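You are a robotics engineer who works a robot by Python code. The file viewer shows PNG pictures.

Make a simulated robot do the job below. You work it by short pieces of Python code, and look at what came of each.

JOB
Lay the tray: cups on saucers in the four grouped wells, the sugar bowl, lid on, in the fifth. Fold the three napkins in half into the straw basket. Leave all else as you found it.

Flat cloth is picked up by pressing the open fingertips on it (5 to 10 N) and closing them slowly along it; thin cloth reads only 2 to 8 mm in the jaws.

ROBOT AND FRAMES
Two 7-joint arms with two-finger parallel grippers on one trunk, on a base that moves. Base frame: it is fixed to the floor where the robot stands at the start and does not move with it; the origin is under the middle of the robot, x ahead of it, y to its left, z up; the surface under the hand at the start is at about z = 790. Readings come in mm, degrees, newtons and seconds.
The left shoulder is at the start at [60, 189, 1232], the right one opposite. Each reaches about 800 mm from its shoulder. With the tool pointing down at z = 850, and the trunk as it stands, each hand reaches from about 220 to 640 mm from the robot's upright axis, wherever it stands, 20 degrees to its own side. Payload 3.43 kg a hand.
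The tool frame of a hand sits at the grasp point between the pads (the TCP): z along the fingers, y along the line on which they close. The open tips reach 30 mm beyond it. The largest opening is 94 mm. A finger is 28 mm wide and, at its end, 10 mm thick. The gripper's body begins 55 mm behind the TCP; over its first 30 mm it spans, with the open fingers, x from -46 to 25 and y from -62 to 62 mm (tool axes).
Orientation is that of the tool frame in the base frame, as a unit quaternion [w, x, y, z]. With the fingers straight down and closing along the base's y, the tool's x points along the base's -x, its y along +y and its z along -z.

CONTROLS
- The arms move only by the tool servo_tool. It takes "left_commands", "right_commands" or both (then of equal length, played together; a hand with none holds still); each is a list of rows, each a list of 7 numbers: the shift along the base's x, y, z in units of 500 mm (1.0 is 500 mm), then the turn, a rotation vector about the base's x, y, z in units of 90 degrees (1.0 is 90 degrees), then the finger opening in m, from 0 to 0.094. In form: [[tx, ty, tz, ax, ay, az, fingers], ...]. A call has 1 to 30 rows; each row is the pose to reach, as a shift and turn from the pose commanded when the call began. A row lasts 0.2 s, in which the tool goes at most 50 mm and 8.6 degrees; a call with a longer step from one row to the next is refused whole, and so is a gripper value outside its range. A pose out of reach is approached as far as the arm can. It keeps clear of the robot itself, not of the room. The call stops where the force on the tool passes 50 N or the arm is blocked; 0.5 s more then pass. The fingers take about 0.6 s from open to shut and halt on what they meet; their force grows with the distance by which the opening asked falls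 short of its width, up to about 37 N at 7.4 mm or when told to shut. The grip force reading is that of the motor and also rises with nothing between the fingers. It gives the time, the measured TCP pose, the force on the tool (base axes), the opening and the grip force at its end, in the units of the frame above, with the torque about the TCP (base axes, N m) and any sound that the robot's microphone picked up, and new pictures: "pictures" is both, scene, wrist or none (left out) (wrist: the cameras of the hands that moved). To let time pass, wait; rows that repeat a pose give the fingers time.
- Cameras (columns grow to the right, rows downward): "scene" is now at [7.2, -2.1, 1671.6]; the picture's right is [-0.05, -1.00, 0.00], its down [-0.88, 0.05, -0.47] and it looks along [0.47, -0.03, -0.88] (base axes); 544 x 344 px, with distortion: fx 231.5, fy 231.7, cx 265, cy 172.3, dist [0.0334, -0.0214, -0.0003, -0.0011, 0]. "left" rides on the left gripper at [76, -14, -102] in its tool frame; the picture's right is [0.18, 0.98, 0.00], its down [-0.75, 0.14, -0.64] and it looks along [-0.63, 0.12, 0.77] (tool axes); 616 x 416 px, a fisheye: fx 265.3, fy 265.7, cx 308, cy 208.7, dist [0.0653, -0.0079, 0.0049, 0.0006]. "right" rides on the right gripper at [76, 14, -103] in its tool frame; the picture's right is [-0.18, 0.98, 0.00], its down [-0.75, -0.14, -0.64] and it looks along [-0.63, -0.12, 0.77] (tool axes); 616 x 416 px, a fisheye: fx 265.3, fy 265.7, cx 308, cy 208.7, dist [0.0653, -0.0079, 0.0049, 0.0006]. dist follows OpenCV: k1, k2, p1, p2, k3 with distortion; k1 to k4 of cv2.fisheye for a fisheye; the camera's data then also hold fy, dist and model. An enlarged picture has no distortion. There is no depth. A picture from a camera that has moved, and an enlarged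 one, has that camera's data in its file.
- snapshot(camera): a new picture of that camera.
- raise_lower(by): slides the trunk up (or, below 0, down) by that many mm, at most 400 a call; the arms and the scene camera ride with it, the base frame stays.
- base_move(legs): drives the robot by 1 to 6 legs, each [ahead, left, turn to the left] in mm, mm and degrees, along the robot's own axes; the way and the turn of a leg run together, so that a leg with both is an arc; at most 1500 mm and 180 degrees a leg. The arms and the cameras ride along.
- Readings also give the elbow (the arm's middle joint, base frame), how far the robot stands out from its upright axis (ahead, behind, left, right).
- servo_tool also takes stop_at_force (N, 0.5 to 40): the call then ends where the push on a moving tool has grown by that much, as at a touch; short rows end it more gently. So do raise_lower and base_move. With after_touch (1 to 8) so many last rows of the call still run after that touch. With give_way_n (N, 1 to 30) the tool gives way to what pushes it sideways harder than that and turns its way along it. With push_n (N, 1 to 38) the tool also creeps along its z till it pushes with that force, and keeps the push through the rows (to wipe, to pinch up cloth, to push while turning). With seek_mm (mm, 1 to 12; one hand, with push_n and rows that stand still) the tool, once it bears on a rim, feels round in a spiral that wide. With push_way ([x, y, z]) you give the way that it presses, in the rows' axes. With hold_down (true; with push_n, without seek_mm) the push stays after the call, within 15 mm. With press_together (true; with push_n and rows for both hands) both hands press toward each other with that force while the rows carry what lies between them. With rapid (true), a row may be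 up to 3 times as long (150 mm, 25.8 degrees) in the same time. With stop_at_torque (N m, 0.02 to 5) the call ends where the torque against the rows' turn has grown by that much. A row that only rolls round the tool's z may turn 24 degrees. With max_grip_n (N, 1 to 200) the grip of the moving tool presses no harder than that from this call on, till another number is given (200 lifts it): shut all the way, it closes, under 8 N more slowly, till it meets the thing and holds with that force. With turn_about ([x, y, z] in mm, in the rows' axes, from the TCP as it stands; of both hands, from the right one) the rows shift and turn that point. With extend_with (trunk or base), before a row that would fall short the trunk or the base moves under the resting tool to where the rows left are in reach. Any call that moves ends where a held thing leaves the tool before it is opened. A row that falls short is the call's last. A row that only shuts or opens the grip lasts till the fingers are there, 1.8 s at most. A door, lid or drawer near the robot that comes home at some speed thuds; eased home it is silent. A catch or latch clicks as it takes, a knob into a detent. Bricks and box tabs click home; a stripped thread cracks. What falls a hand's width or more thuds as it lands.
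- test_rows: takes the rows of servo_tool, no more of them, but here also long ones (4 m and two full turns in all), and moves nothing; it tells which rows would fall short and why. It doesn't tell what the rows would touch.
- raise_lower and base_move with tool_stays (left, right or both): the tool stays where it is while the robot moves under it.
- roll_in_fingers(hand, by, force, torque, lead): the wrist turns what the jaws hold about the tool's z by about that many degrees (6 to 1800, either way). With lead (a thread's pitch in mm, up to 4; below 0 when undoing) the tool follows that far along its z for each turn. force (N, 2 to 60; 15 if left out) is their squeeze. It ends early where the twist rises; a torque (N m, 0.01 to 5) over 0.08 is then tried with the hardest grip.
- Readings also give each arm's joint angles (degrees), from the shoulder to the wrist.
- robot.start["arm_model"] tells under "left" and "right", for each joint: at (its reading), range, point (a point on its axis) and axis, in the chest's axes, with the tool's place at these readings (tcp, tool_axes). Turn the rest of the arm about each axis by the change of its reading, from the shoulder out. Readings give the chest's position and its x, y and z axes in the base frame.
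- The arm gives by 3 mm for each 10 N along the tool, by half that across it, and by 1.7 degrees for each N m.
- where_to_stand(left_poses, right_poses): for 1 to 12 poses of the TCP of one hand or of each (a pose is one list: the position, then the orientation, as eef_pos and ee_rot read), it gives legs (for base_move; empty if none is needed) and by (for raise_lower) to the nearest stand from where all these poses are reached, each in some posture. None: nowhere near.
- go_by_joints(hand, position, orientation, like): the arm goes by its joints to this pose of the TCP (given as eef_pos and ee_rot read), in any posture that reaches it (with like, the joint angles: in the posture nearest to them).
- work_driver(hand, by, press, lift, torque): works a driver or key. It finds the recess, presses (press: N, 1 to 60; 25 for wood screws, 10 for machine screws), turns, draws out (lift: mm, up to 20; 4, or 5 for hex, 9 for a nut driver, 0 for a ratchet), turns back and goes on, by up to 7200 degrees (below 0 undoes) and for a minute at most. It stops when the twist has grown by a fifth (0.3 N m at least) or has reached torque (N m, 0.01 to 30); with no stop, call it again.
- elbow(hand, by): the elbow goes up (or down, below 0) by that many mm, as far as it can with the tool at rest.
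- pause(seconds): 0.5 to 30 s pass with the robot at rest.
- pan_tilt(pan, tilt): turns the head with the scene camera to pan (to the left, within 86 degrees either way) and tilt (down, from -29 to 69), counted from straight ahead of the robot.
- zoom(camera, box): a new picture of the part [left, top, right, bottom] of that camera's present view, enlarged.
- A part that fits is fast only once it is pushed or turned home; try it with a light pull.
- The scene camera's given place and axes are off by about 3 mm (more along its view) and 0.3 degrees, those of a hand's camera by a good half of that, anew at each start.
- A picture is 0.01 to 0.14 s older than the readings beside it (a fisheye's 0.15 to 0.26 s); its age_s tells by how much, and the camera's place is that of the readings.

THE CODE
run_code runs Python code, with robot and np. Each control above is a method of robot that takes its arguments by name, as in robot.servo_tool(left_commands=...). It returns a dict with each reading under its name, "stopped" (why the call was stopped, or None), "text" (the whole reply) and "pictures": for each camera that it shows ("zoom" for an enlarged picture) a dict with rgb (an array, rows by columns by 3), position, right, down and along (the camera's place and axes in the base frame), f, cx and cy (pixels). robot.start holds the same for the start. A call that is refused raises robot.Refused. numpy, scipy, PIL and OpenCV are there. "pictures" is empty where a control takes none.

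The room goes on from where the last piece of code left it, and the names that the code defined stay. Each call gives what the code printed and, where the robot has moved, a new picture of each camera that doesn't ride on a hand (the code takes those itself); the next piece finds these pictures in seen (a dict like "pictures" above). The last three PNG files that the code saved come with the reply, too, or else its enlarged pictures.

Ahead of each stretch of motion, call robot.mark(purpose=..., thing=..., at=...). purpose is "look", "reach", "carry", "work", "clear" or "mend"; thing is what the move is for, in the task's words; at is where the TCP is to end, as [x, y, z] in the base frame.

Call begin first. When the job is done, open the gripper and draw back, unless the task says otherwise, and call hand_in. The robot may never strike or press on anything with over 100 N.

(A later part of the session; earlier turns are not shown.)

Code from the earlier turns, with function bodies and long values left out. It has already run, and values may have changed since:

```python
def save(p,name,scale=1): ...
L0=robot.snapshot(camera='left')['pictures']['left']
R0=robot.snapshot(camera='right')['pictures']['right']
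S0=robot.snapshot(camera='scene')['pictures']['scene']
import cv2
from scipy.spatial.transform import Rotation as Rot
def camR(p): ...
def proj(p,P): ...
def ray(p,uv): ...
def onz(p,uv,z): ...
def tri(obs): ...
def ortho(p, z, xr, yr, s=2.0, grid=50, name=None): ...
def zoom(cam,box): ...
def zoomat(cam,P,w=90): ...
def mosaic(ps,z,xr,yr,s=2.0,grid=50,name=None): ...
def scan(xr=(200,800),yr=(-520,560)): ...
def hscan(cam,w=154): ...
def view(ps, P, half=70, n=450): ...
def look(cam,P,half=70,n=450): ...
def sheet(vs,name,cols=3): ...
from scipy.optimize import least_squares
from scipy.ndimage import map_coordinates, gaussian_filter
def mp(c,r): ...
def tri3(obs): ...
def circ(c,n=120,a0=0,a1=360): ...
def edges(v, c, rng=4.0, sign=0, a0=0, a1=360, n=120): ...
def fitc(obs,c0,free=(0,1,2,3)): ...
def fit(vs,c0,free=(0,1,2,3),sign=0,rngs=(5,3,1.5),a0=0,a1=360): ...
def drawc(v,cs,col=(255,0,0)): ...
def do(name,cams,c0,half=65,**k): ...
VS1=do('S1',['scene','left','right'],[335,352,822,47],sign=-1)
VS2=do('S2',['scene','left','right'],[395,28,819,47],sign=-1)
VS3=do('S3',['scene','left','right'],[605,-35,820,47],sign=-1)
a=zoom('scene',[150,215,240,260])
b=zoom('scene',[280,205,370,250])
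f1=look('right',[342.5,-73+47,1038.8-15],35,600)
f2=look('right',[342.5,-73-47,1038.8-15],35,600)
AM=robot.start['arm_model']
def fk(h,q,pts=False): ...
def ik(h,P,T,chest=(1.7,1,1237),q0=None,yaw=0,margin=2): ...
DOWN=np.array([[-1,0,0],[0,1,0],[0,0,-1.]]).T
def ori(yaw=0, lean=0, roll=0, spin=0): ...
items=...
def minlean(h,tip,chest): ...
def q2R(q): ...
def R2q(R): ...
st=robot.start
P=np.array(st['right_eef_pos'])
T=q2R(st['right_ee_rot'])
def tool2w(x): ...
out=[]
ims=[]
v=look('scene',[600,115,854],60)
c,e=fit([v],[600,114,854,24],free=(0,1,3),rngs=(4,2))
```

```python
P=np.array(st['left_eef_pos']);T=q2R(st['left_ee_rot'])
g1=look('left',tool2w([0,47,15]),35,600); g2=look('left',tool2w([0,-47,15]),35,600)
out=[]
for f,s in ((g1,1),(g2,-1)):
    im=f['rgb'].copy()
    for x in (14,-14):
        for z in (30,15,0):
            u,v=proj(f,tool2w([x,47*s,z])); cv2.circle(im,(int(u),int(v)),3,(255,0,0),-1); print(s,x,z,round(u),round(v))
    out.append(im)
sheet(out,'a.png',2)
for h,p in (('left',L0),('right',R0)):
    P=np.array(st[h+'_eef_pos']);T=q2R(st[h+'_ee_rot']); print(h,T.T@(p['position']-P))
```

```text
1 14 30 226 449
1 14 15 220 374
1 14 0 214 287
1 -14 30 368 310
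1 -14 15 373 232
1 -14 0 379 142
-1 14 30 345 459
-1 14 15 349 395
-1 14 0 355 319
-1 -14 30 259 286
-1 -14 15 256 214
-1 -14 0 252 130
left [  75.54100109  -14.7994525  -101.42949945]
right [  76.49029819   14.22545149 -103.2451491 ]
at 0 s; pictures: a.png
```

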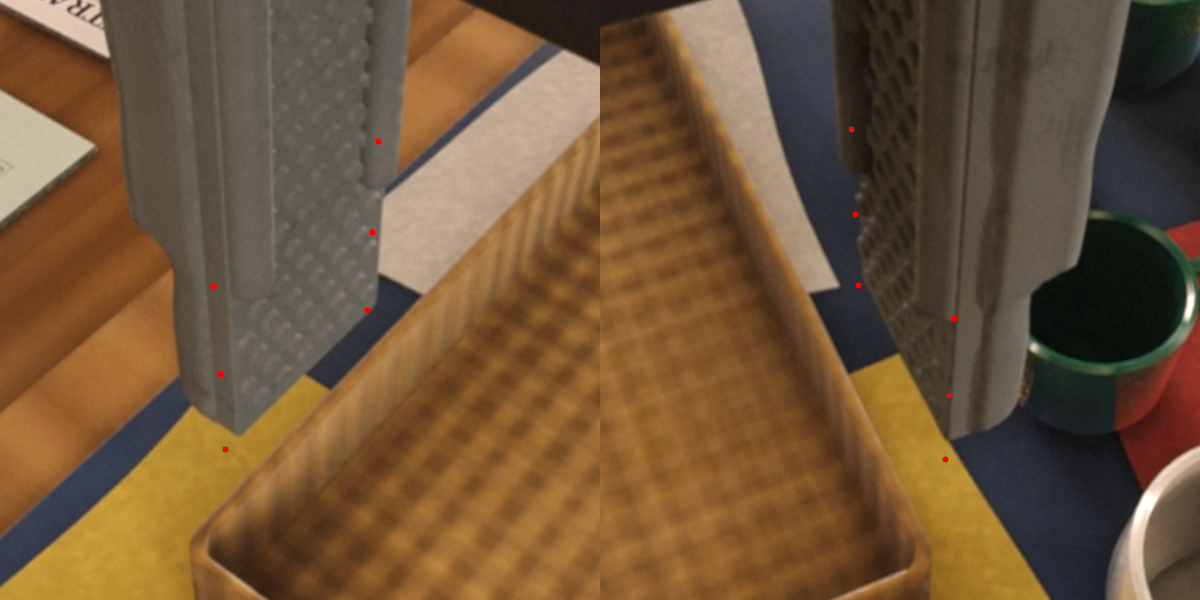

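```python
from scipy.spatial.transform import Slerp
ST=dict(robot.start)
def upd(r,quiet=False):
    for k,v in r.items():
        if k not in ('pictures','text'): ST[k]=v
    if not quiet: rep(r)
    return r
def rep(r):
    s='t=%.1f stopped=%s'%(r['clock'],r['stopped'])
    for h in ('left','right'):
        if h+'_eef_pos' in r: s+='\n %s pos %s F %s open %s grip %s q %s'%(h,r[h+'_eef_pos'],r.get(h+'_force'),r.get(h+'_opening'),r.get(h+'_grip_force'),r.get(h+'_joint angles'))
    ex=[k for k in r if k not in robot.start and k!='pictures']
    print(s,{k:r[k] for k in ex} if ex else '')
def pose(h): return np.array(ST[h+'_eef_pos'],float),q2R(ST[h+'_ee_rot'])
GRIP={'left':94.,'right':94.}
def dense(h,wps,blend=40,start=None):
    P0,T0=pose(h) if start is None else start[:2]
    K=[(P0,T0,GRIP[h] if start is None else start[2])]
    for w in wps:
        w=list(w)+[None]*(3-len(w))
        K.append((np.array(w[0],float) if w[0] is not None else K[-1][0], w[1] if w[1] is not None else K[-1][1], w[2] if w[2] is not None else K[-1][2]))
    n=len(K)-1; Ps=np.array([k[0] for k in K]); Gs=np.array([k[2] for k in K],float)
    sl=Slerp(np.arange(n+1),Rot.from_matrix([k[1] for k in K]))
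    u=np.linspace(0,n,n*100+1)
    lin=lambda x:np.stack([np.interp(x,np.arange(n+1),Ps[:,i]) for i in range(3)],-1)
    P=lin(u); L=np.linalg.norm(np.diff(Ps,axis=0),axis=1)
    bl=np.broadcast_to(blend,(max(n-1,0),)) if np.ndim(blend)==0 else blend
    for i in range(1,n):
        if L[i-1]<1e-6 or L[i]<1e-6 or bl[i-1]<=0: continue
        a=min(bl[i-1]/L[i-1],0.5); b=min(bl[i-1]/L[i],0.5)
        m=(u>=i-a)&(u<=i+b); s=np.where(u[m]<i,0.5*(u[m]-(i-a))/a,0.5+0.5*(u[m]-i)/b)[:,None]
        A=lin(np.array([i-a]));B=lin(np.array([i+b]))
        P[m]=(1-s)**2*A+2*s*(1-s)*Ps[i]+s**2*B
    return u,P,sl,Gs
def cost(d,v,w):
    u,P,sl,Gs=d; R=sl(u); n=len(Gs)-1
    vv=np.broadcast_to(v,(n,)).astype(float)[np.minimum(u[:-1].astype(int),n-1)]
    dp=np.linalg.norm(np.diff(P,axis=0),axis=1)/vv; dr=np.degrees((R[1:]*R[:-1].inv()).magnitude())/w
    dg=np.abs(np.diff(np.interp(u,np.arange(n+1),Gs)))/30
    return np.maximum(np.maximum(dp,dr),dg)+1e-7
def timing(S,ease=1.5,N=None):
    N=N or max(int(np.ceil(S+ease)),2); e=min(ease,N/2)
    t=np.linspace(0,N,N*20+1); vel=np.minimum(np.minimum(t/e,(N-t)/e),1) if e>0 else np.ones_like(t)
    s=np.concatenate([[0],np.cumsum((vel[1:]+vel[:-1])/2)]); return (s/s[-1])[20::20]
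def sample(d,us):
    u,P,sl,Gs=d
    return np.stack([np.interp(us,u,P[:,i]) for i in range(3)],-1), sl(np.clip(us,0,u[-1])), np.interp(us,np.arange(len(Gs)),Gs)
def torows(h,P,R,Gv,ref=None):
    P0,T0=pose(h) if ref is None else ref
    rv=(R*Rot.from_matrix(T0).inv()).as_rotvec()
    return np.column_stack([(P-P0)/500,np.degrees(rv)/90,np.clip(Gv,0,94)/1000]).tolist()
def plan(left=None,right=None,v=44,w=7.6,blend=40,ease=1.5,sync=False):
    D={h:dense(h,wp,blend if not isinstance(blend,dict) else blend[h]) for h,wp in (('left',left),('right',right)) if wp}
    C={h:cost(d,v if not isinstance(v,dict) else v[h],w) for h,d in D.items()}
    if sync: c=np.maximum(C['left'],C['right']); C={h:c for h in C}
    N=max(len(timing(c.sum(),ease)) for c in C.values()); out={}
    for h,d in D.items():
        s=np.concatenate([[0],np.cumsum(C[h])]); us=np.interp(timing(s[-1],ease,N)*s[-1],s,d[0])
        out[h]=sample(d,us)
    return out
def check(pl):
    N=len(next(iter(pl.values()))[0]); idx=np.unique(np.round(np.linspace(0,N-1,min(N,30))).astype(int))
    r=robot.test_rows(**{h+'_commands':torows(h,p[0][idx],p[1][idx],p[2][idx]) for h,p in pl.items()}); print(N,'rows;',r['text']); return r
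def run(pl,hold=0,quiet=False,**kw):
    N=len(next(iter(pl.values()))[0]); ref={h:pose(h) for h in pl}
    chunks=np.array_split(np.arange(N),int(np.ceil((N+hold)/30)))
    for ci,idx in enumerate(chunks):
        if ci==len(chunks)-1 and hold: idx=np.concatenate([idx,[idx[-1]]*hold])
        cm={h+'_commands':torows(h,p[0][idx],p[1][idx],p[2][idx],ref[h]) for h,p in pl.items()}
        r=robot.servo_tool(**cm,**kw); upd(r,True)
        for h,p in pl.items(): GRIP[h]=float(p[2][idx[-1]]); ref[h]=(p[0][idx[-1]],p[1][int(idx[-1])].as_matrix())
        if r['stopped']: break
    if not quiet: rep(r)
    return r
def go(left=None,right=None,v=44,w=7.6,blend=40,ease=1.5,sync=False,hold=0,**kw):
    return run(plan(left,right,v,w,blend,ease,sync),hold=hold,**kw)
def grip(h,mm,n=1,**kw):
    GRIP[h]=mm
    return upd(robot.servo_tool(**{h+'_commands':[[0,0,0,0,0,0,mm/1000]]*n},**kw))
def mark(p,t,at): robot.mark(purpose=p,thing=t,at=[round(float(a),1) for a in at])
mark('reach','saucer',[560,-34,900])
r=upd(robot.base_move(legs=[[0,150,0]])); print(r['text'])
r=upd(robot.raise_lower(by=-100)); print(r['text'])
```

```text
t=2.0 stopped=None
 left pos [409.6, 489.4, 1016.9] F [0.0, 0.2, 0.3] open 94.0 grip 0.2 q [22.9, 30.2, 20.0, 102.8, -0.5, 26.8, -22.7]
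 right pos [342.4, 76.3, 1038.6] F [0.1, 0.1, -0.7] open 94.0 grip 0.0 q [-21.6, 16.8, 24.2, 118.8, 0.8, 20.1, 20.5] 
clock: 2.0
left_eef_pos: [409.6, 489.4, 1016.9]
left_ee_rot: [0.0, 0.003, 1.0, 0.001]
left_force: [0.0, 0.2, 0.3]
left_moment: [-0.02, -0.01, 0.01]
left_opening: 94.0
left_grip_force: 0.2
left_joint angles: [22.9, 30.2, 20.0, 102.8, -0.5, 26.8, -22.7]
left_elbow: [266.8, 425.0, 1445.2]
right_eef_pos: [342.4, 76.3, 1038.6]
right_ee_rot: [-0.001, -0.002, 1.0, 0.001]
right_force: [0.1, 0.1, -0.7]
right_moment: [-0.01, 0.01, 0.0]
right_opening: 94.0
right_grip_force: 0.0
right_joint angles: [-21.6, 16.8, 24.2, 118.8, 0.8, 20.1, 20.5]
right_elbow: [223.9, 26.0, 1480.9]
trunk travel left (down, up): [-804.0, 186.0]
robot x, y, heading: [-0.6, 147.1, -0.2]
stands out: [460.0, 230.0, 400.0, 270.0]
chest position: [1.8, 154.1, 1236.8]
chest axes: [[1.0, -0.0018, -0.0014], [0.0018, 1.0, -0.0035], [0.0014, 0.0035, 1.0]]
head pan, tilt: [-3.0, 61.6]
t=3.8 stopped=None
 left pos [409.5, 489.6, 917.4] F [0.1, 0.0, -0.3] open 94.0 grip 0.0 q [22.9, 30.1, 20.1, 102.9, -0.6, 26.8, -22.5]
 right pos [341.5, 76.8, 939.3] F [0.3, -0.4, 0.0] open 94.0 grip 0.1 q [-21.5, 16.5, 24.6, 118.7, 0.9, 20.1, 20.3] 
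clock: 3.8
left_eef_pos: [409.5, 489.6, 917.4]
left_ee_rot: [0.0, 0.003, 1.0, 0.001]
left_force: [0.1, 0.0, -0.3]
left_moment: [0.0, 0.01, -0.01]
left_opening: 94.0
left_grip_force: 0.0
left_joint angles: [22.9, 30.1, 20.1, 102.9, -0.6, 26.8, -22.5]
left_elbow: [267.0, 426.0, 1344.8]
right_eef_pos: [341.5, 76.8, 939.3]
right_ee_rot: [0.0, -0.002, 1.0, 0.001]
right_force: [0.3, -0.4, 0.0]
right_moment: [0.05, 0.04, 0.01]
right_opening: 94.0
right_grip_force: 0.1
right_joint angles: [-21.5, 16.5, 24.6, 118.7, 0.9, 20.1, 20.3]
right_elbow: [223.1, 26.1, 1382.0]
trunk travel left (down, up): [-704.0, 286.0]
robot x, y, heading: [-0.8, 149.7, -0.0]
stands out: [460.0, 230.0, 400.0, 270.0]
chest position: [1.2, 154.9, 1136.8]
chest axes: [[1.0, -0.0018, -0.001], [0.0018, 1.0, -0.0038], [0.001, 0.0038, 1.0]]
head pan, tilt: [-3.0, 61.6]
at 4 s; pictures: scene
```

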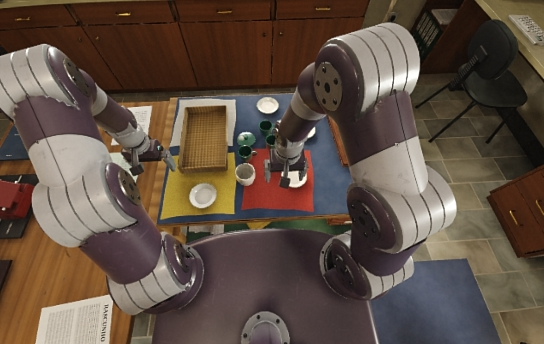

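```python
def tcp(tip,T,d=30): return np.array(tip,float)-d*T[:,2]
def tryp(h,P,T,name=''):
    P0,T0=pose(h); n=8
    Ps=np.linspace(P0,P,n+1)[1:]; R=Slerp([0,1],Rot.from_matrix([T0,T]))(np.linspace(0,1,n+1)[1:])
    r=robot.test_rows(**{h+'_commands':torows(h,Ps,R,np.full(n,GRIP[h]))}); print(name,r['text'].replace('\n',' | ')[:400]); return r
for nm,tip,y,l in (('S3',(606,-34,812),0,20),('W4',(610,-321,816),-41,20),('W4up',(610,-321,850),-41,20),('S4',(748,105,815),12,36),('W3',(603,-216,820),-41,36),('C4',(752,-34,825),0,32),('W5',(716,-262,835),-19,32),('W5up',(716,-262,905),-19,32),('S1',(335,353,808),55,0),('C1',(486,204,830),45,0),('C3',(604,122,830),48,20)):
    T=ori(y,l); tryp('right',tcp(tip,T),T,nm)
HR1=hscan('right'); HL1=hscan('left')
mosaic(HR1,803,(230,800),(-450,450),1.5,name='oR.png');
mosaic(HL1,803,(230,800),(0,900),1.5,name='oL.png');
```

```text
S3 every row is in reach
W4 every row is in reach
W4up every row is in reach
S4 every row is in reach
W3 every row is in reach
C4 every row is in reach
W5 every row is in reach
W5up every row is in reach
S1 every row is in reach
C1 every row is in reach
C3 every row is in reach
at 4 s; pictures: scene, oR.png, oL.png
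```

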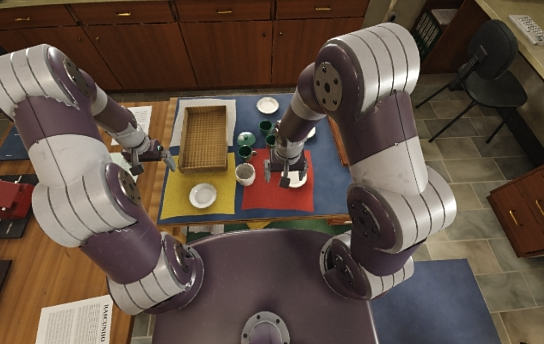

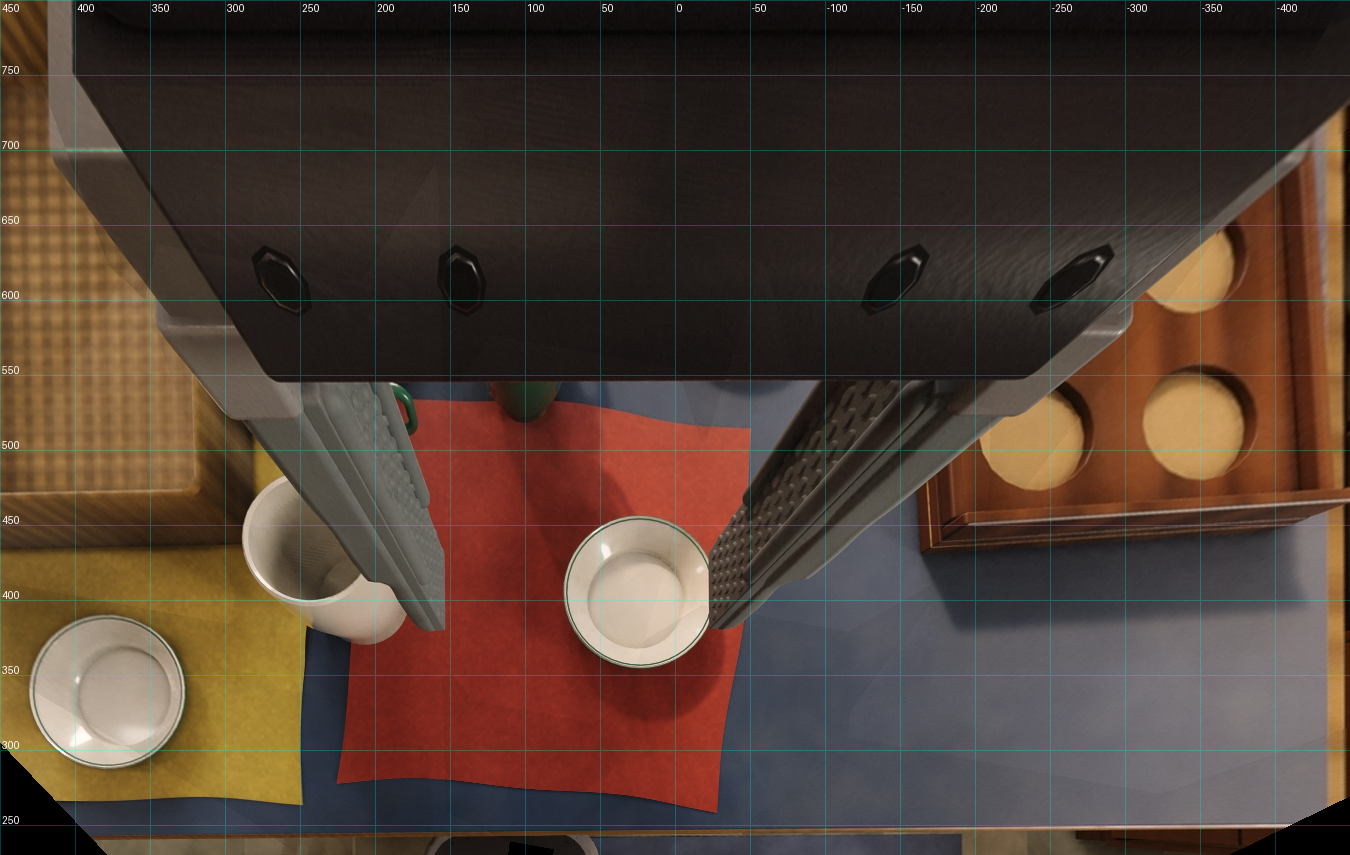

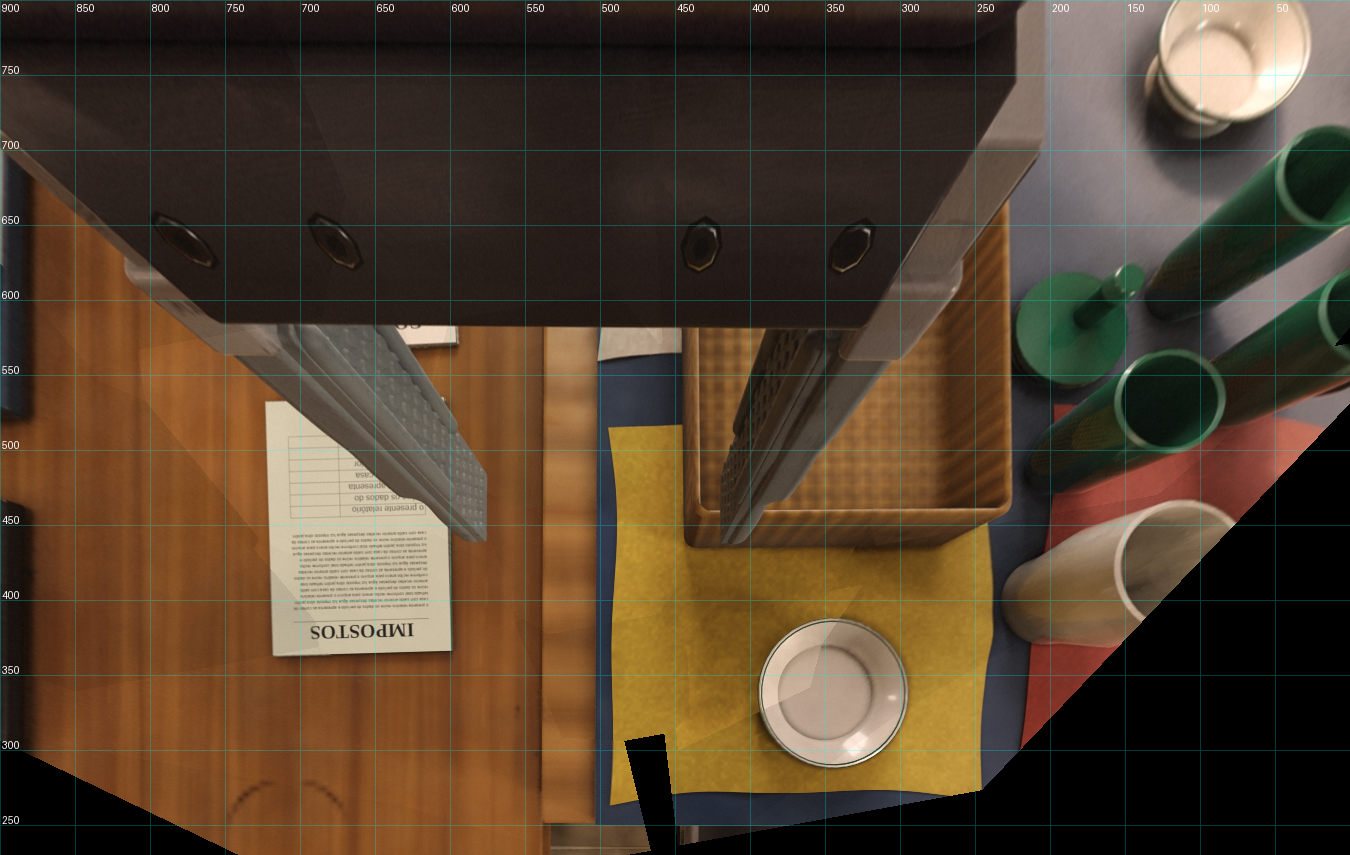

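```python
vside=look('left',[744,105,812],60,800); save(vside,'a.png')
T=ori(0,20)
Pg=tcp([575,-34,842],T)
mark('reach','saucer',tcp([612,-34,812],T))
pl=plan(right=[(tcp([500,-25,900],ori(0,14)),ori(0,14)),(Pg,T)],blend=60)
check(pl); run(pl)
R1=robot.snapshot(camera='right')['pictures']['right']; save(R1,'R.png',1.6)
v=look('right',[606,-34,820],70,900)
c,e=fit([v],[606,-34,820,46.55],free=(0,1,2),sign=-1,rngs=(5,3,1.5)); print(c,e)
save(drawc(v,[c]),'b.png')
```

```text
8 rows; every row is in reach
t=5.8 stopped=None
 left pos [409.5, 489.8, 917.4] F [0.1, 0.0, -0.3] open 94.0 grip 0.1 q [23.0, 30.0, 20.1, 103.0, -0.5, 26.7, -22.7]
 right pos [565.0, -33.5, 869.6] F [0.0, -0.1, -0.3] open 94.0 grip 0.1 q [-0.2, 45.3, 20.6, 84.8, 1.2, 9.7, -1.0] {"right joints allow a turn about the tool's z of": [170.0, -170.0]}
[609.9 -35.7 821.7  46.6] 0.2
at 6 s; pictures: scene, a.png, R.png, b.png
```

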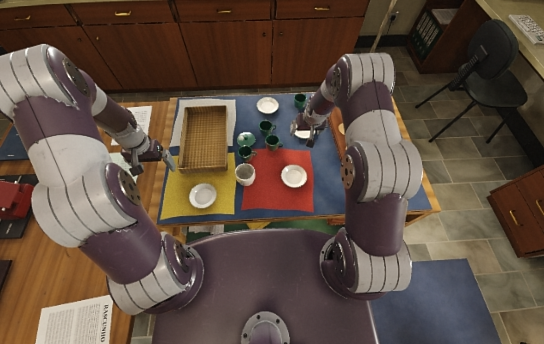

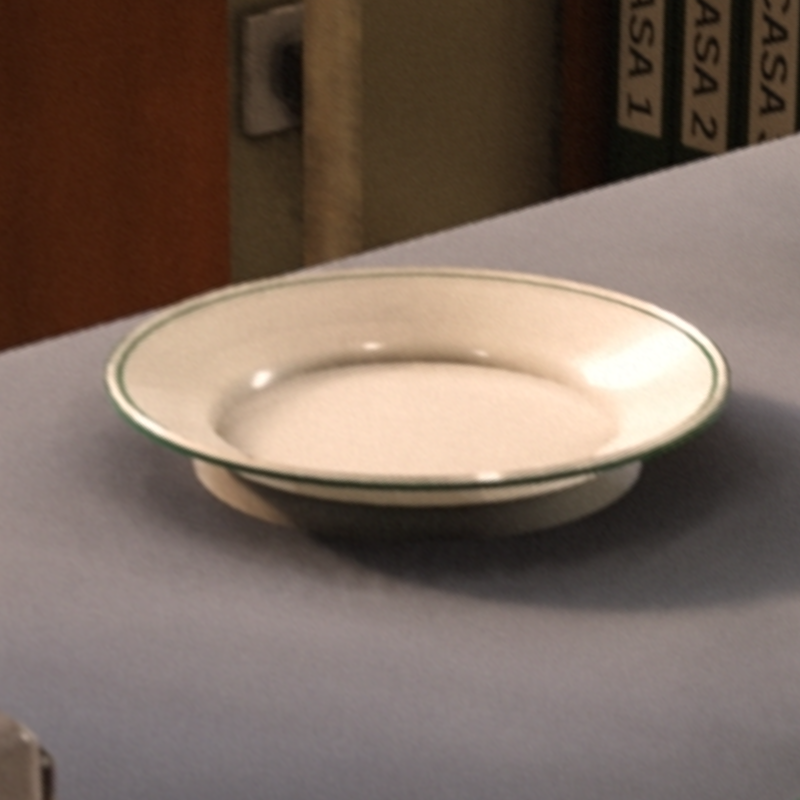

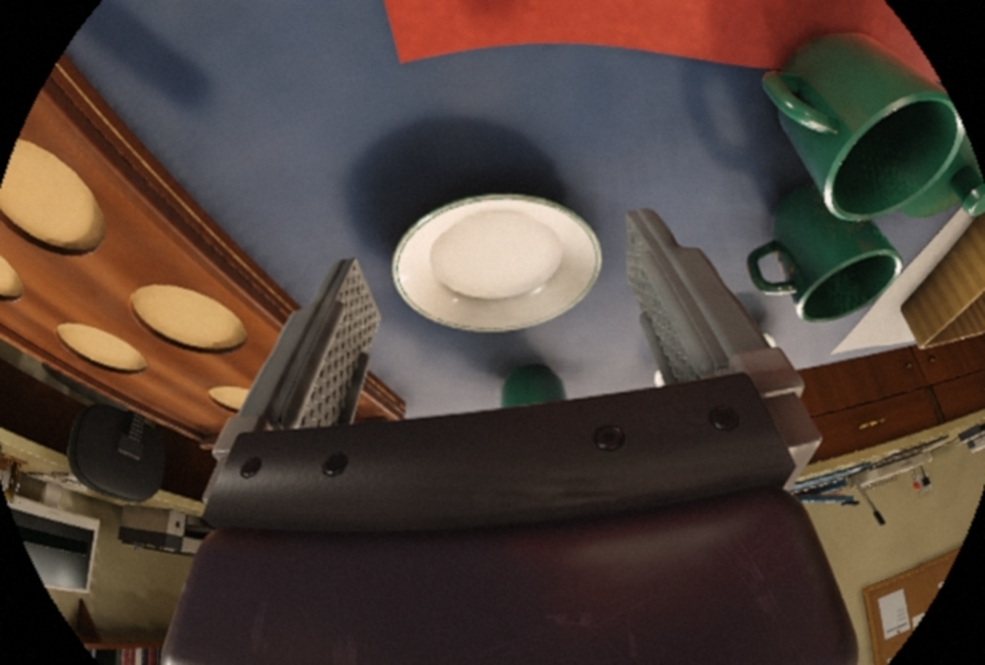

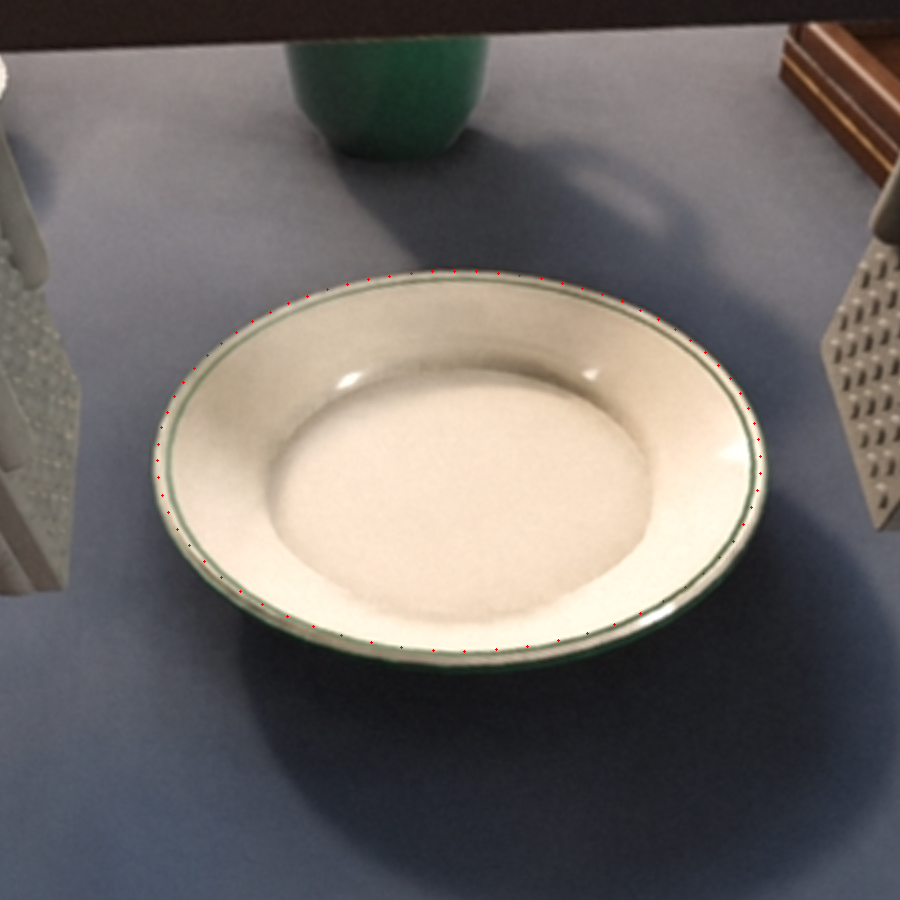

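```python
def ridge(v,c,rng=2.0,n=120,a0=0,a1=360):
    t=np.radians(np.linspace(a0,a1,n,endpoint=False)); rs=np.arange(-rng-1.2,rng+1.21,0.1)
    P=np.stack([c[0]+(c[3]+rs[None])*np.cos(t)[:,None],c[1]+(c[3]+rs[None])*np.sin(t)[:,None],np.full((n,len(rs)),c[2])],-1)
    uv=proj(v,P); im=gaussian_filter(v['rgb'][...,0].astype(float),1)
    p=map_coordinates(im,[uv[...,1],uv[...,0]],order=1)
    s=np.minimum(p[:,:-24],p[:,24:])-p[:,12:-12]
    j=s.argmax(1); ok=s.max(1)>10
    return uv[np.arange(n),j+12][ok]
RS=44.5
def fitsaucer(v,C,free=(0,1,2),rngs=(7,4,2,1.2)):
    c=np.array(list(C[:3])+[RS],float)
    for rg in rngs:
        uv=ridge(v,c,rg); c,e=fitc([(v,uv)],c,free)
    return c.round(1),round(e,2),len(uv)
for vv,C in ((VS1[0],[331.4,347.7,821]),(VS2[0],[393,22,820]),(VS3[0],[604,-42,819])):
    print('scene',fitsaucer(vv,C,free=(0,1,3),rngs=(3,2,1.2)))
for vv,C in ((VS1[1],[339,353,821]),(VS2[1],[395.5,30,819]),(VS2[2],[397,31,819]),(VS3[1],[603.5,-33.4,820]),(VS3[2],[609,-33.4,820])):
    print('hand',fitsaucer(vv,C,rngs=(3,2,1.2)))
c,e,n=fitsaucer(v,[609,-35.5,820]); print(c,e,n); cS=c
save(drawc(v,[c]),'b.png')
c4,e,n=fitsaucer(vside,[742,104,819],free=(0,1)); print(c4,e,n)
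save(drawc(vside,[c4,[c4[0],c4[1],c4[2]-15,33.5],[c4[0],c4[1],c4[2]-2,46.5]]),'a.png')
```

```text
scene (array([331.8, 348.1, 821. ,  44.8]), 0.09, 108)
scene (array([391.8,  22.6, 820. ,  45. ]), 0.05, 120)
scene (array([604.8, -42.1, 819. ,  45. ]), 0.01, 69)
hand (array([338.9, 353.1, 819.2,  44.5]), 0.01, 120)
hand (array([395.7,  28.7, 817.6,  44.5]), 0.1, 88)
hand (array([393.1,  28.6, 825.4,  44.5]), 0.09, 106)
hand (array([606.3, -37.2, 816.6,  44.5]), 0.1, 93)
hand (array([603.5, -33.8, 825.3,  44.5]), 0.1, 66)
[606.4 -35.6 823.3  44.5] 0.2 105
[737.8 107.7 819.   44.5] 0.27 83
at 6 s; pictures: b.png, a.png
```

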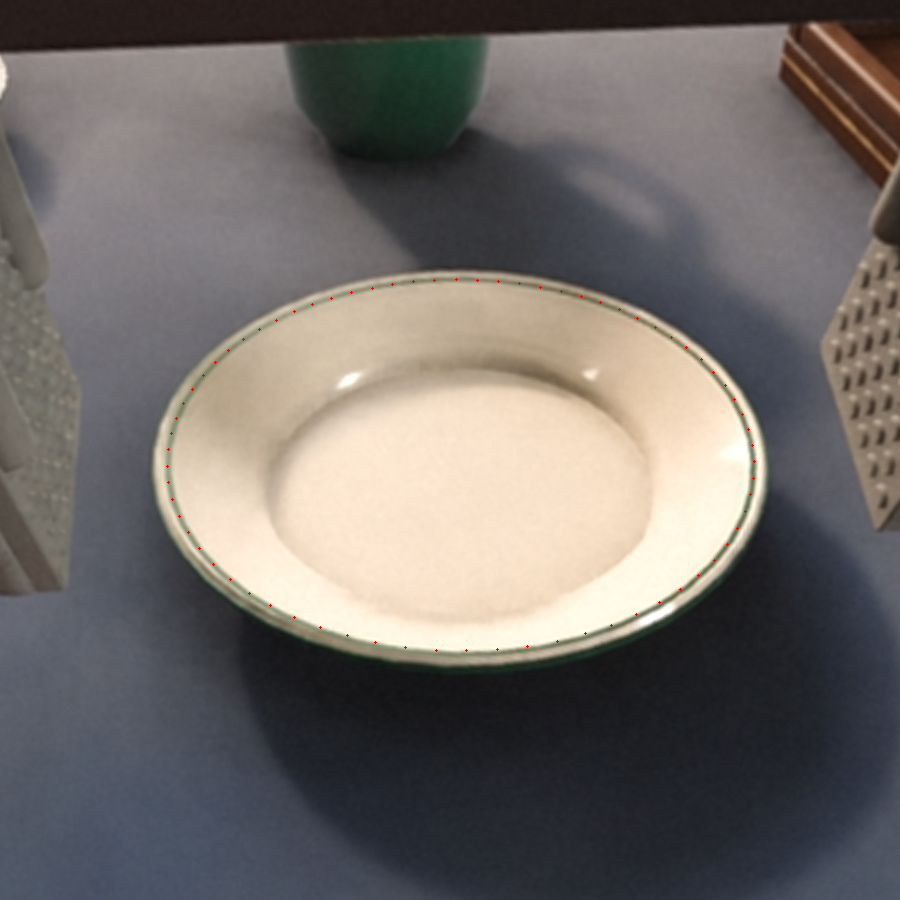

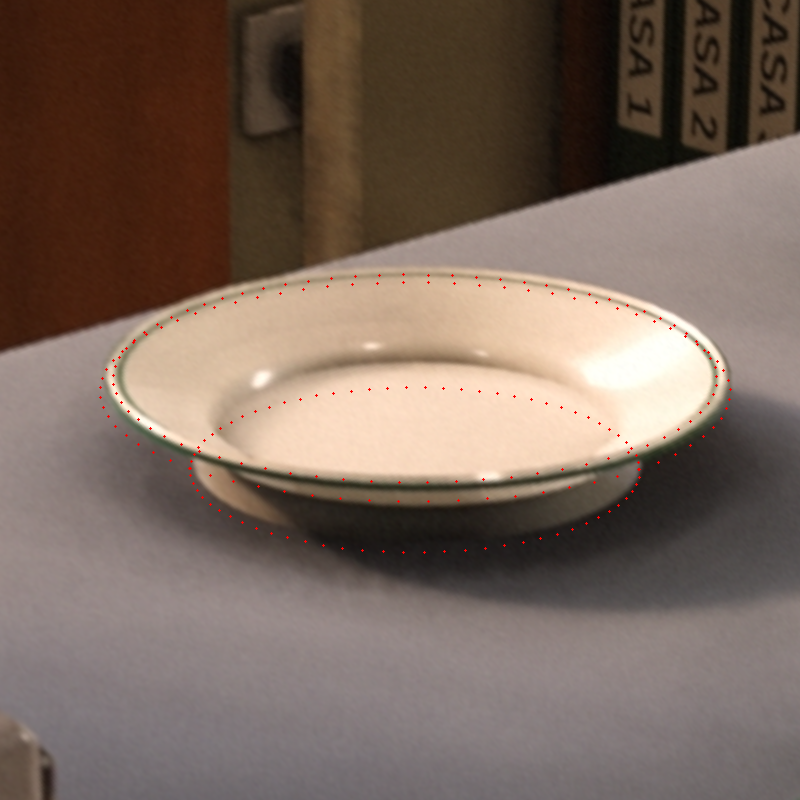

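```python
RS=44.9
cS,e,n=fitsaucer(v,cS,rngs=(2,1.2)); print(cS)
def saucer_tcp(c,T,hc=5.0,back=9):
    f=np.array([-T[0,0],-T[1,0],0]); f/=np.linalg.norm(f)
    K=np.array([c[0],c[1],c[2]-14.5+hc])-back*f
    return K-T@np.array([14,0,26.5]),f
T=ori(0,20); Pg,f=saucer_tcp(cS,T); print(Pg)
r=go(right=[(Pg-34*f,T),(Pg,T)],v=8,blend=7,ease=1,stop_at_force=4)
v=look('right',cS[:3],70,900); c,e,n=fitsaucer(v,cS); print(c,e,n)
P,T_=pose('right'); print('in tool',T_.T@(c[:3]-P))
save(drawc(v,[c]),'b.png')
```

```text
[607.7 -35.7 822.2  44.9]
[602.79216289 -35.7        842.39013646]
t=9.5 stopped=None
 left pos [409.8, 489.8, 917.3] F [-0.1, -0.1, -0.1] open 94.0 grip 0.1 q [23.0, 30.0, 20.1, 103.0, -0.5, 26.7, -22.7]
 right pos [602.0, -37.5, 841.7] F [-0.3, -0.1, 0.1] open 94.0 grip 0.0 q [0.2, 55.1, 17.6, 74.2, 0.8, 12.7, -1.1] {"right joints allow a turn about the tool's z of": [170.0, -170.0]}
[607.7 -36.6 821.4  44.9] 0.1 108
in tool [ 1.68755891  0.97989356 21.01385147]
at 9 s; pictures: scene, b.png
```

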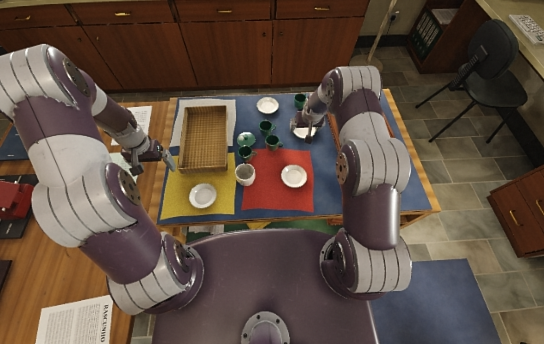

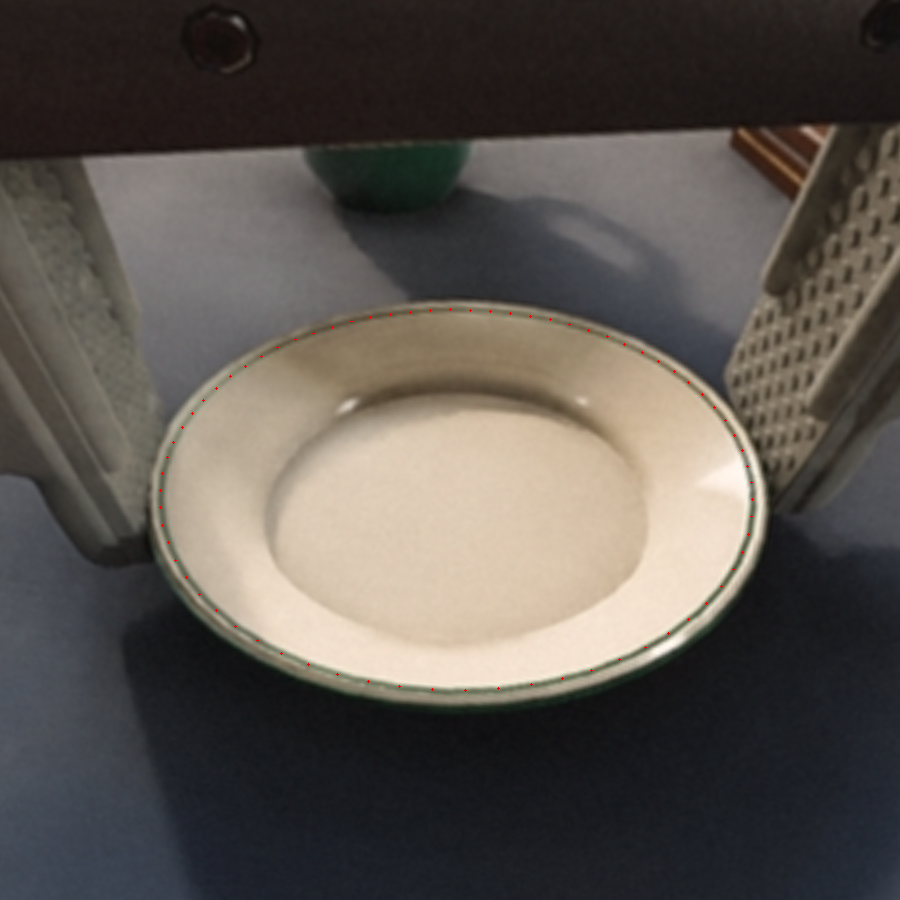

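```python
r=grip('right',0,max_grip_n=15)
v=look('right',cS[:3],70,900); c,e,n=fitsaucer(v,c); P,T_=pose('right'); inS=T_.T@(c[:3]-P); print(c,e,n,'in tool',inS)
```

```text
t=10.2 stopped=None
 left pos [409.8, 489.7, 917.3] F [0.1, 0.0, -0.2] open 94.0 grip 0.1 q [23.0, 30.0, 20.1, 103.0, -0.5, 26.7, -22.7]
 right pos [601.9, -37.5, 841.7] F [0.3, -0.6, 1.0] open 91.4 grip 13.5 q [0.1, 55.1, 17.6, 74.2, 0.1, 12.7, -0.2] {'left_mean force': [0.02, -0.07, -0.15], 'right_mean force': [0.0, -0.39, 0.55], "right joints allow a turn about the tool's z of": [170.0, -170.0]}
[607.8 -37.7 821.4  44.9] 0.11 111 in tool [ 1.50261699 -0.07381903 21.08735861]
at 10 s; pictures: scene, 286_zoom.png
```

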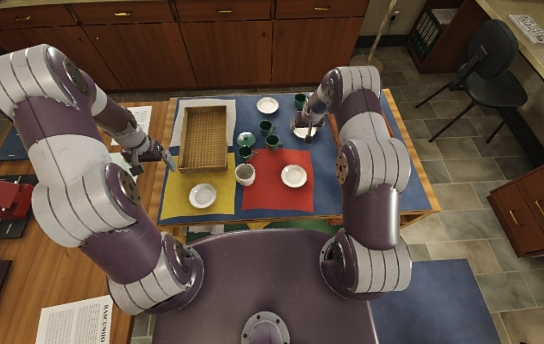

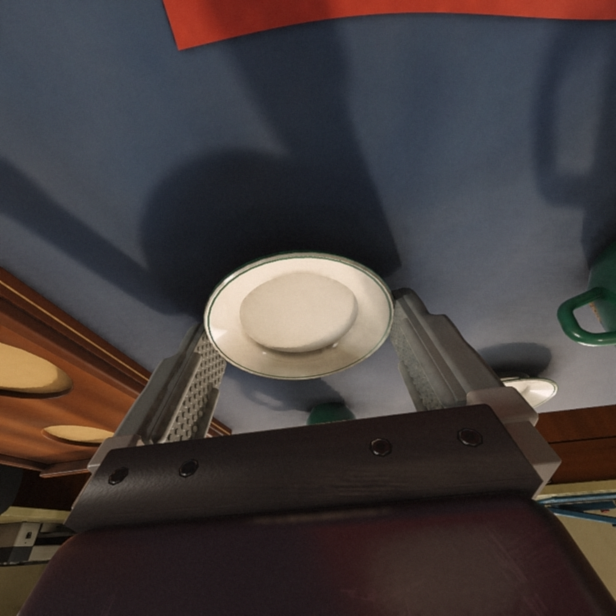

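```python
W={'W1':np.array([499,-223.3,815.]),'W2':np.array([506,-327.9,815.]),'W3':np.array([604.6,-216.9,815.]),'W4':np.array([611.5,-321.5,815.]),'W5':np.array([715.6,-262.5,815.])}
Tp=ori(-41,20)
def over(c,T,inT): return np.array(c,float)-T@inT
mark('carry','saucer',over(W['W4']+[0,0,10],Tp,inS))
P,_=pose('right')
pl=plan(right=[(P+[0,-10,62],ori(-2,20)),(over(W['W4']+[-5,25,78],ori(-38,20),inS),ori(-38,20)),(over(W['W4']+[0,0,66],Tp,inS),Tp)],blend=[40,15],v=38)
check(pl); run(pl)
def fitsaucer3(v,C,rngs=(4,2,1.2)):
    # with tilt
    c,e,n=fitsaucer(v,C,rngs=rngs); uv=ridge(v,c,2.0); d=ray(v,uv); o=v['position']
    def res(x):
        nn=np.array([x[3],x[4],1.]); nn/=np.linalg.norm(nn); t=((x[:3]-o)@nn)/(d@nn)
        return np.linalg.norm(o+d*t[:,None]-x[:3],axis=1)-RS
    r=least_squares(res,[*c[:3],0,0],loss='cauchy',f_scale=0.3)
    return r.x[:3].round(1),np.degrees(r.x[3:]).round(1),round(float(np.median(np.abs(res(r.x)))),2)
P,T_=pose('right')
v=look('right',P+T_@inS,70,900); c,tl,e=fitsaucer3(v,P+T_@inS); print(c,tl,e,'in tool',T_.T@(c-P))
vw=look('right',W['W4'],70,900); save(vw,'a.png')
```

```text
11 rows; every row is in reach
t=12.8 stopped=None
 left pos [409.9, 489.8, 917.2] F [0.2, 0.1, 0.0] open 94.0 grip 0.0 q [23.1, 30.1, 20.1, 102.9, -0.4, 26.7, -23.0]
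 right pos [606.9, -318.7, 901.2] F [-0.2, 0.4, -0.7] open 91.4 grip 13.8 q [25.8, 64.9, 6.6, 53.8, -7.9, 35.7, 20.9] {"right joints allow a turn about the tool's z of": [150.0, -190.0]}
[ 611.4 -322.7  880.5] [-0.3 -0.4] 0.05 in tool [ 1.33970507 -0.20419957 21.51519214]
at 13 s; pictures: scene, a.png
```

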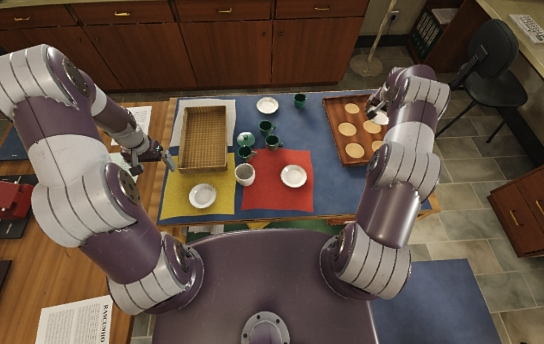

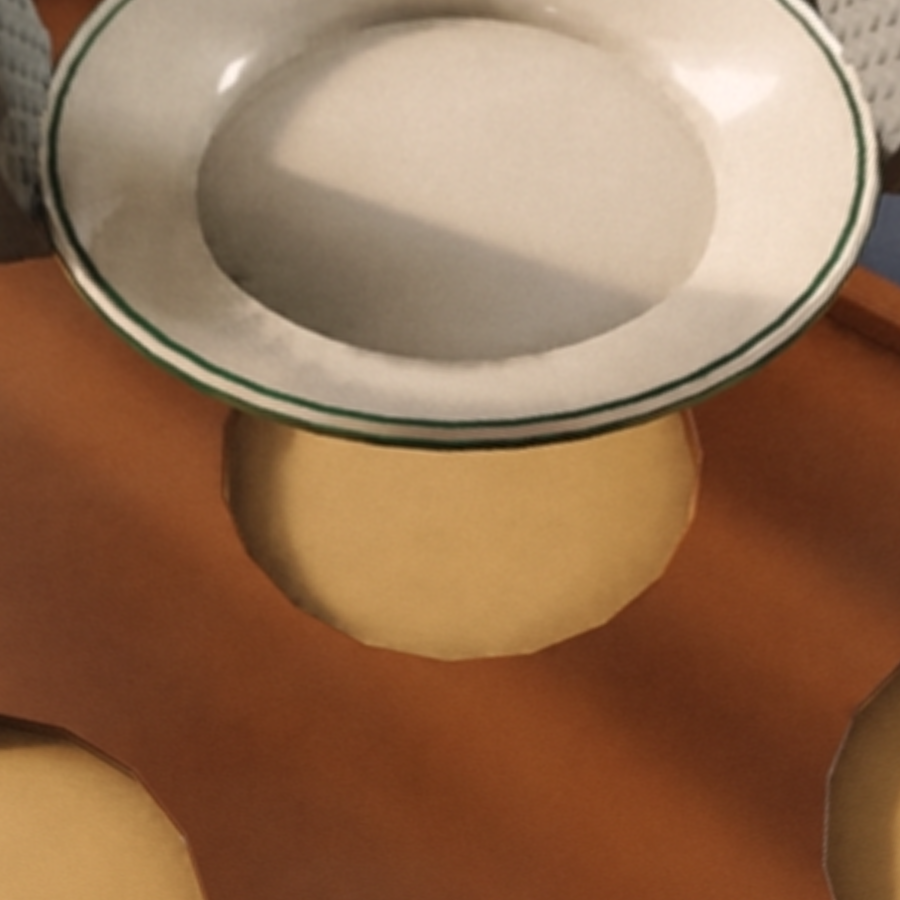

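```python
def fitwell(v,C,r=36.7,yaw=None,span=360,free=(0,1,2),rngs=(7,4,2)):
    a=np.degrees(np.arctan2(*(v['position']-C)[[1,0]]))
    return fit([v],list(C)+[r],free=free,rngs=rngs,a0=a-span/2,a1=a+span/2)
c4,e=fitwell(vw,W['W4'],span=200); print(c4,e)
for z in (813,815,817,819): print(z,fitwell(vw,np.array([*W['W4'][:2],z]),span=170,free=(0,1,3)))
ims=[drawc(vw,[c4])]
for k in ('W1','W2','W3'):
    vv=look('right',W[k],60,900); c,e=fitwell(vv,W[k]); print(k,c,e); ims.append(drawc(vv,[c]))
sheet([cv2.resize(i,(600,600)) for i in ims],'a.png',2)
```

```text
[ 610.2 -322.5  817.5   36.7] 0.11
813 (array([ 612.3, -324.9,  813. ,   37.7]), 0.11)
815 (array([ 611.4, -323.8,  815. ,   37.2]), 0.11)
817 (array([ 610.4, -322.7,  817. ,   36.8]), 0.11)
819 (array([ 609.5, -321.6,  819. ,   36.3]), 0.11)
W1 [ 482.5 -216.4  743.6   36.7] 0.0
W2 [ 504.9 -329.8  814.7   36.7] 0.15
W3 [ 604.1 -218.1  817.3   36.7] 0.18
at 13 s; pictures: a.png
```

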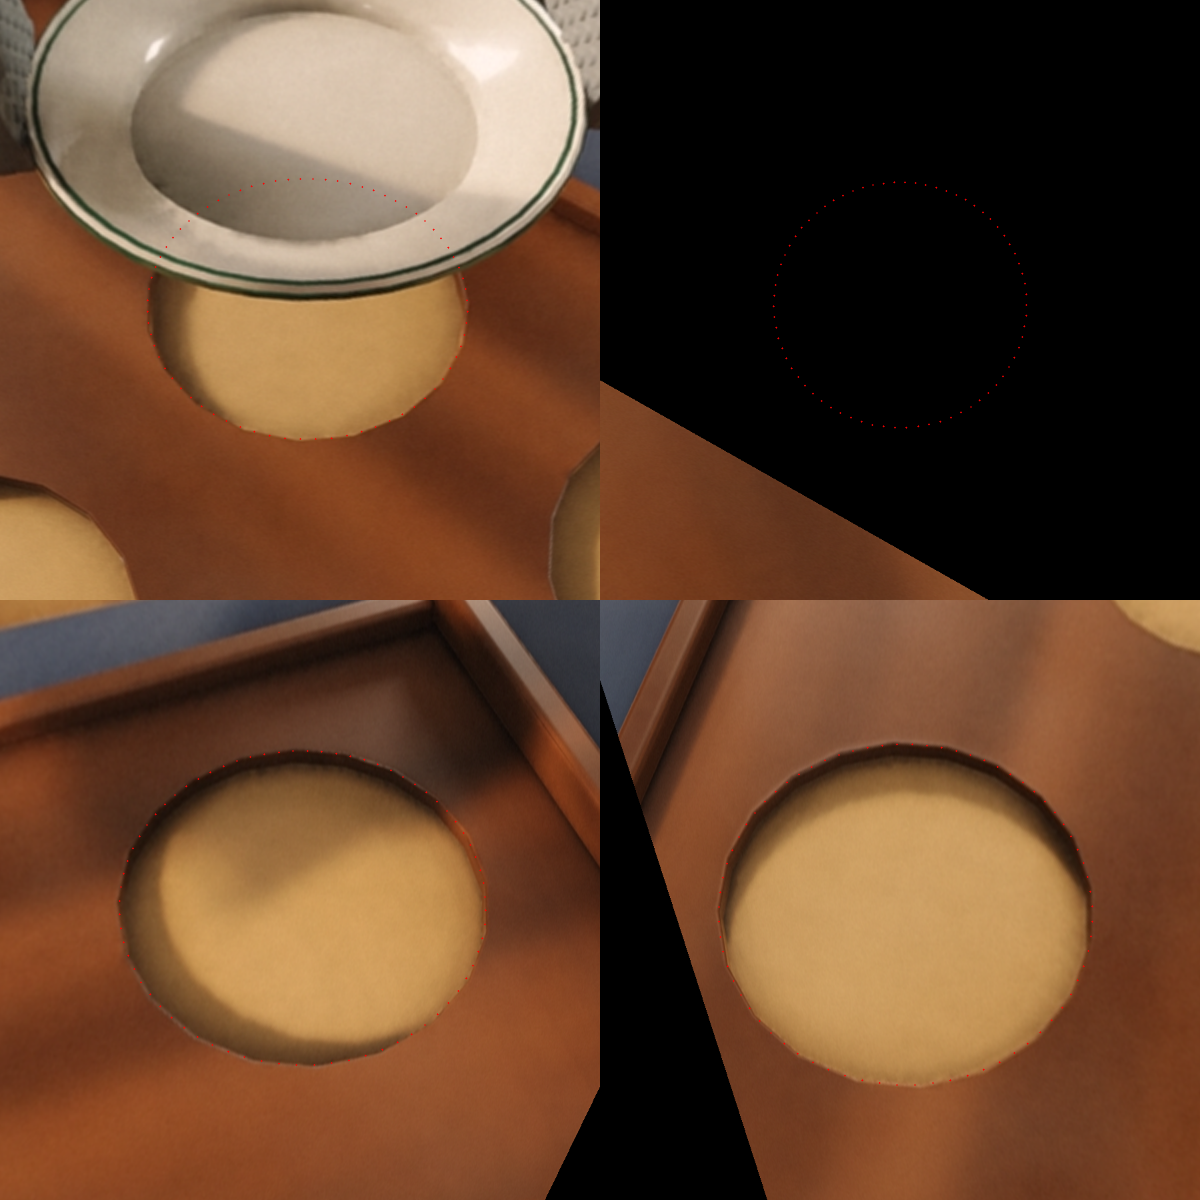

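```python
W['W4']=np.array([610.4,-322.7,817.]); W['W3']=np.array([604.1,-218.1,817.]); W['W2']=np.array([505.2,-328.6,816.5])
inS=T_.T@(c-P)
Pt=over(W['W4']+[0,0,8.5],Tp,inS)
r=go(right=[(Pt+[0,0,12],Tp),(Pt,Tp)],v=[20,4],blend=3,ease=0.5,stop_at_force=3)
P,T_=pose('right')
v=look('right',P+T_@inS,80,900); c,tl,e=fitsaucer3(v,P+T_@inS); print(c,tl,e,'in tool',T_.T@(c-P)); save(v,'a.png')
```

```text
Traceback (most recent call last):
  File "code22", line 3, in <module>
    inS=T_.T@(c-P)
              ~^~
ValueError: operands could not be broadcast together with shapes (4,) (3,)
at 13 s; pictures: none, as the robot has not moved
```

```python
inS=np.array([1.34,-0.2,21.5])
Pt=over(W['W4']+[0,0,8.5],Tp,inS)
r=go(right=[(Pt+[0,0,12],Tp),(Pt,Tp)],v=[20,4],blend=3,ease=0.5,stop_at_force=3)
P,T_=pose('right')
v=look('right',P+T_@inS,80,900); c,tl,e=fitsaucer3(v,P+T_@inS); print(c,tl,e,'in tool',T_.T@(c-P)); save(v,'a.png')
```

```text
t=15.7 stopped=stopped in row 6 (right hand): the force on the tool changed by as much as was asked; the commanded pose now lies on the row's line, as far along as the tool got
 left pos [409.9, 489.6, 917.2] F [0.0, 0.3, -0.2] open 94.0 grip 0.0 q [23.1, 30.1, 20.1, 102.9, -0.4, 26.8, -22.9]
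 right pos [606.4, -318.6, 852.7] F [0.2, -0.4, -0.9] open 91.1 grip 14.0 q [25.6, 70.6, 7.7, 50.7, -9.6, 31.7, 22.3] {"right joints allow a turn about the tool's z of": [150.0, -190.0], 'stopped in row 6 (right hand)': "the force on the tool changed by as much as was asked; the commanded pose now lies on the row's line, as far along as the tool got"}
[ 611.1 -322.9  832.3] [-2.8  1.7] 0.04 in tool [ 1.14697604 -0.17973004 21.339919  ]
at 16 s; pictures: scene, a.png
```

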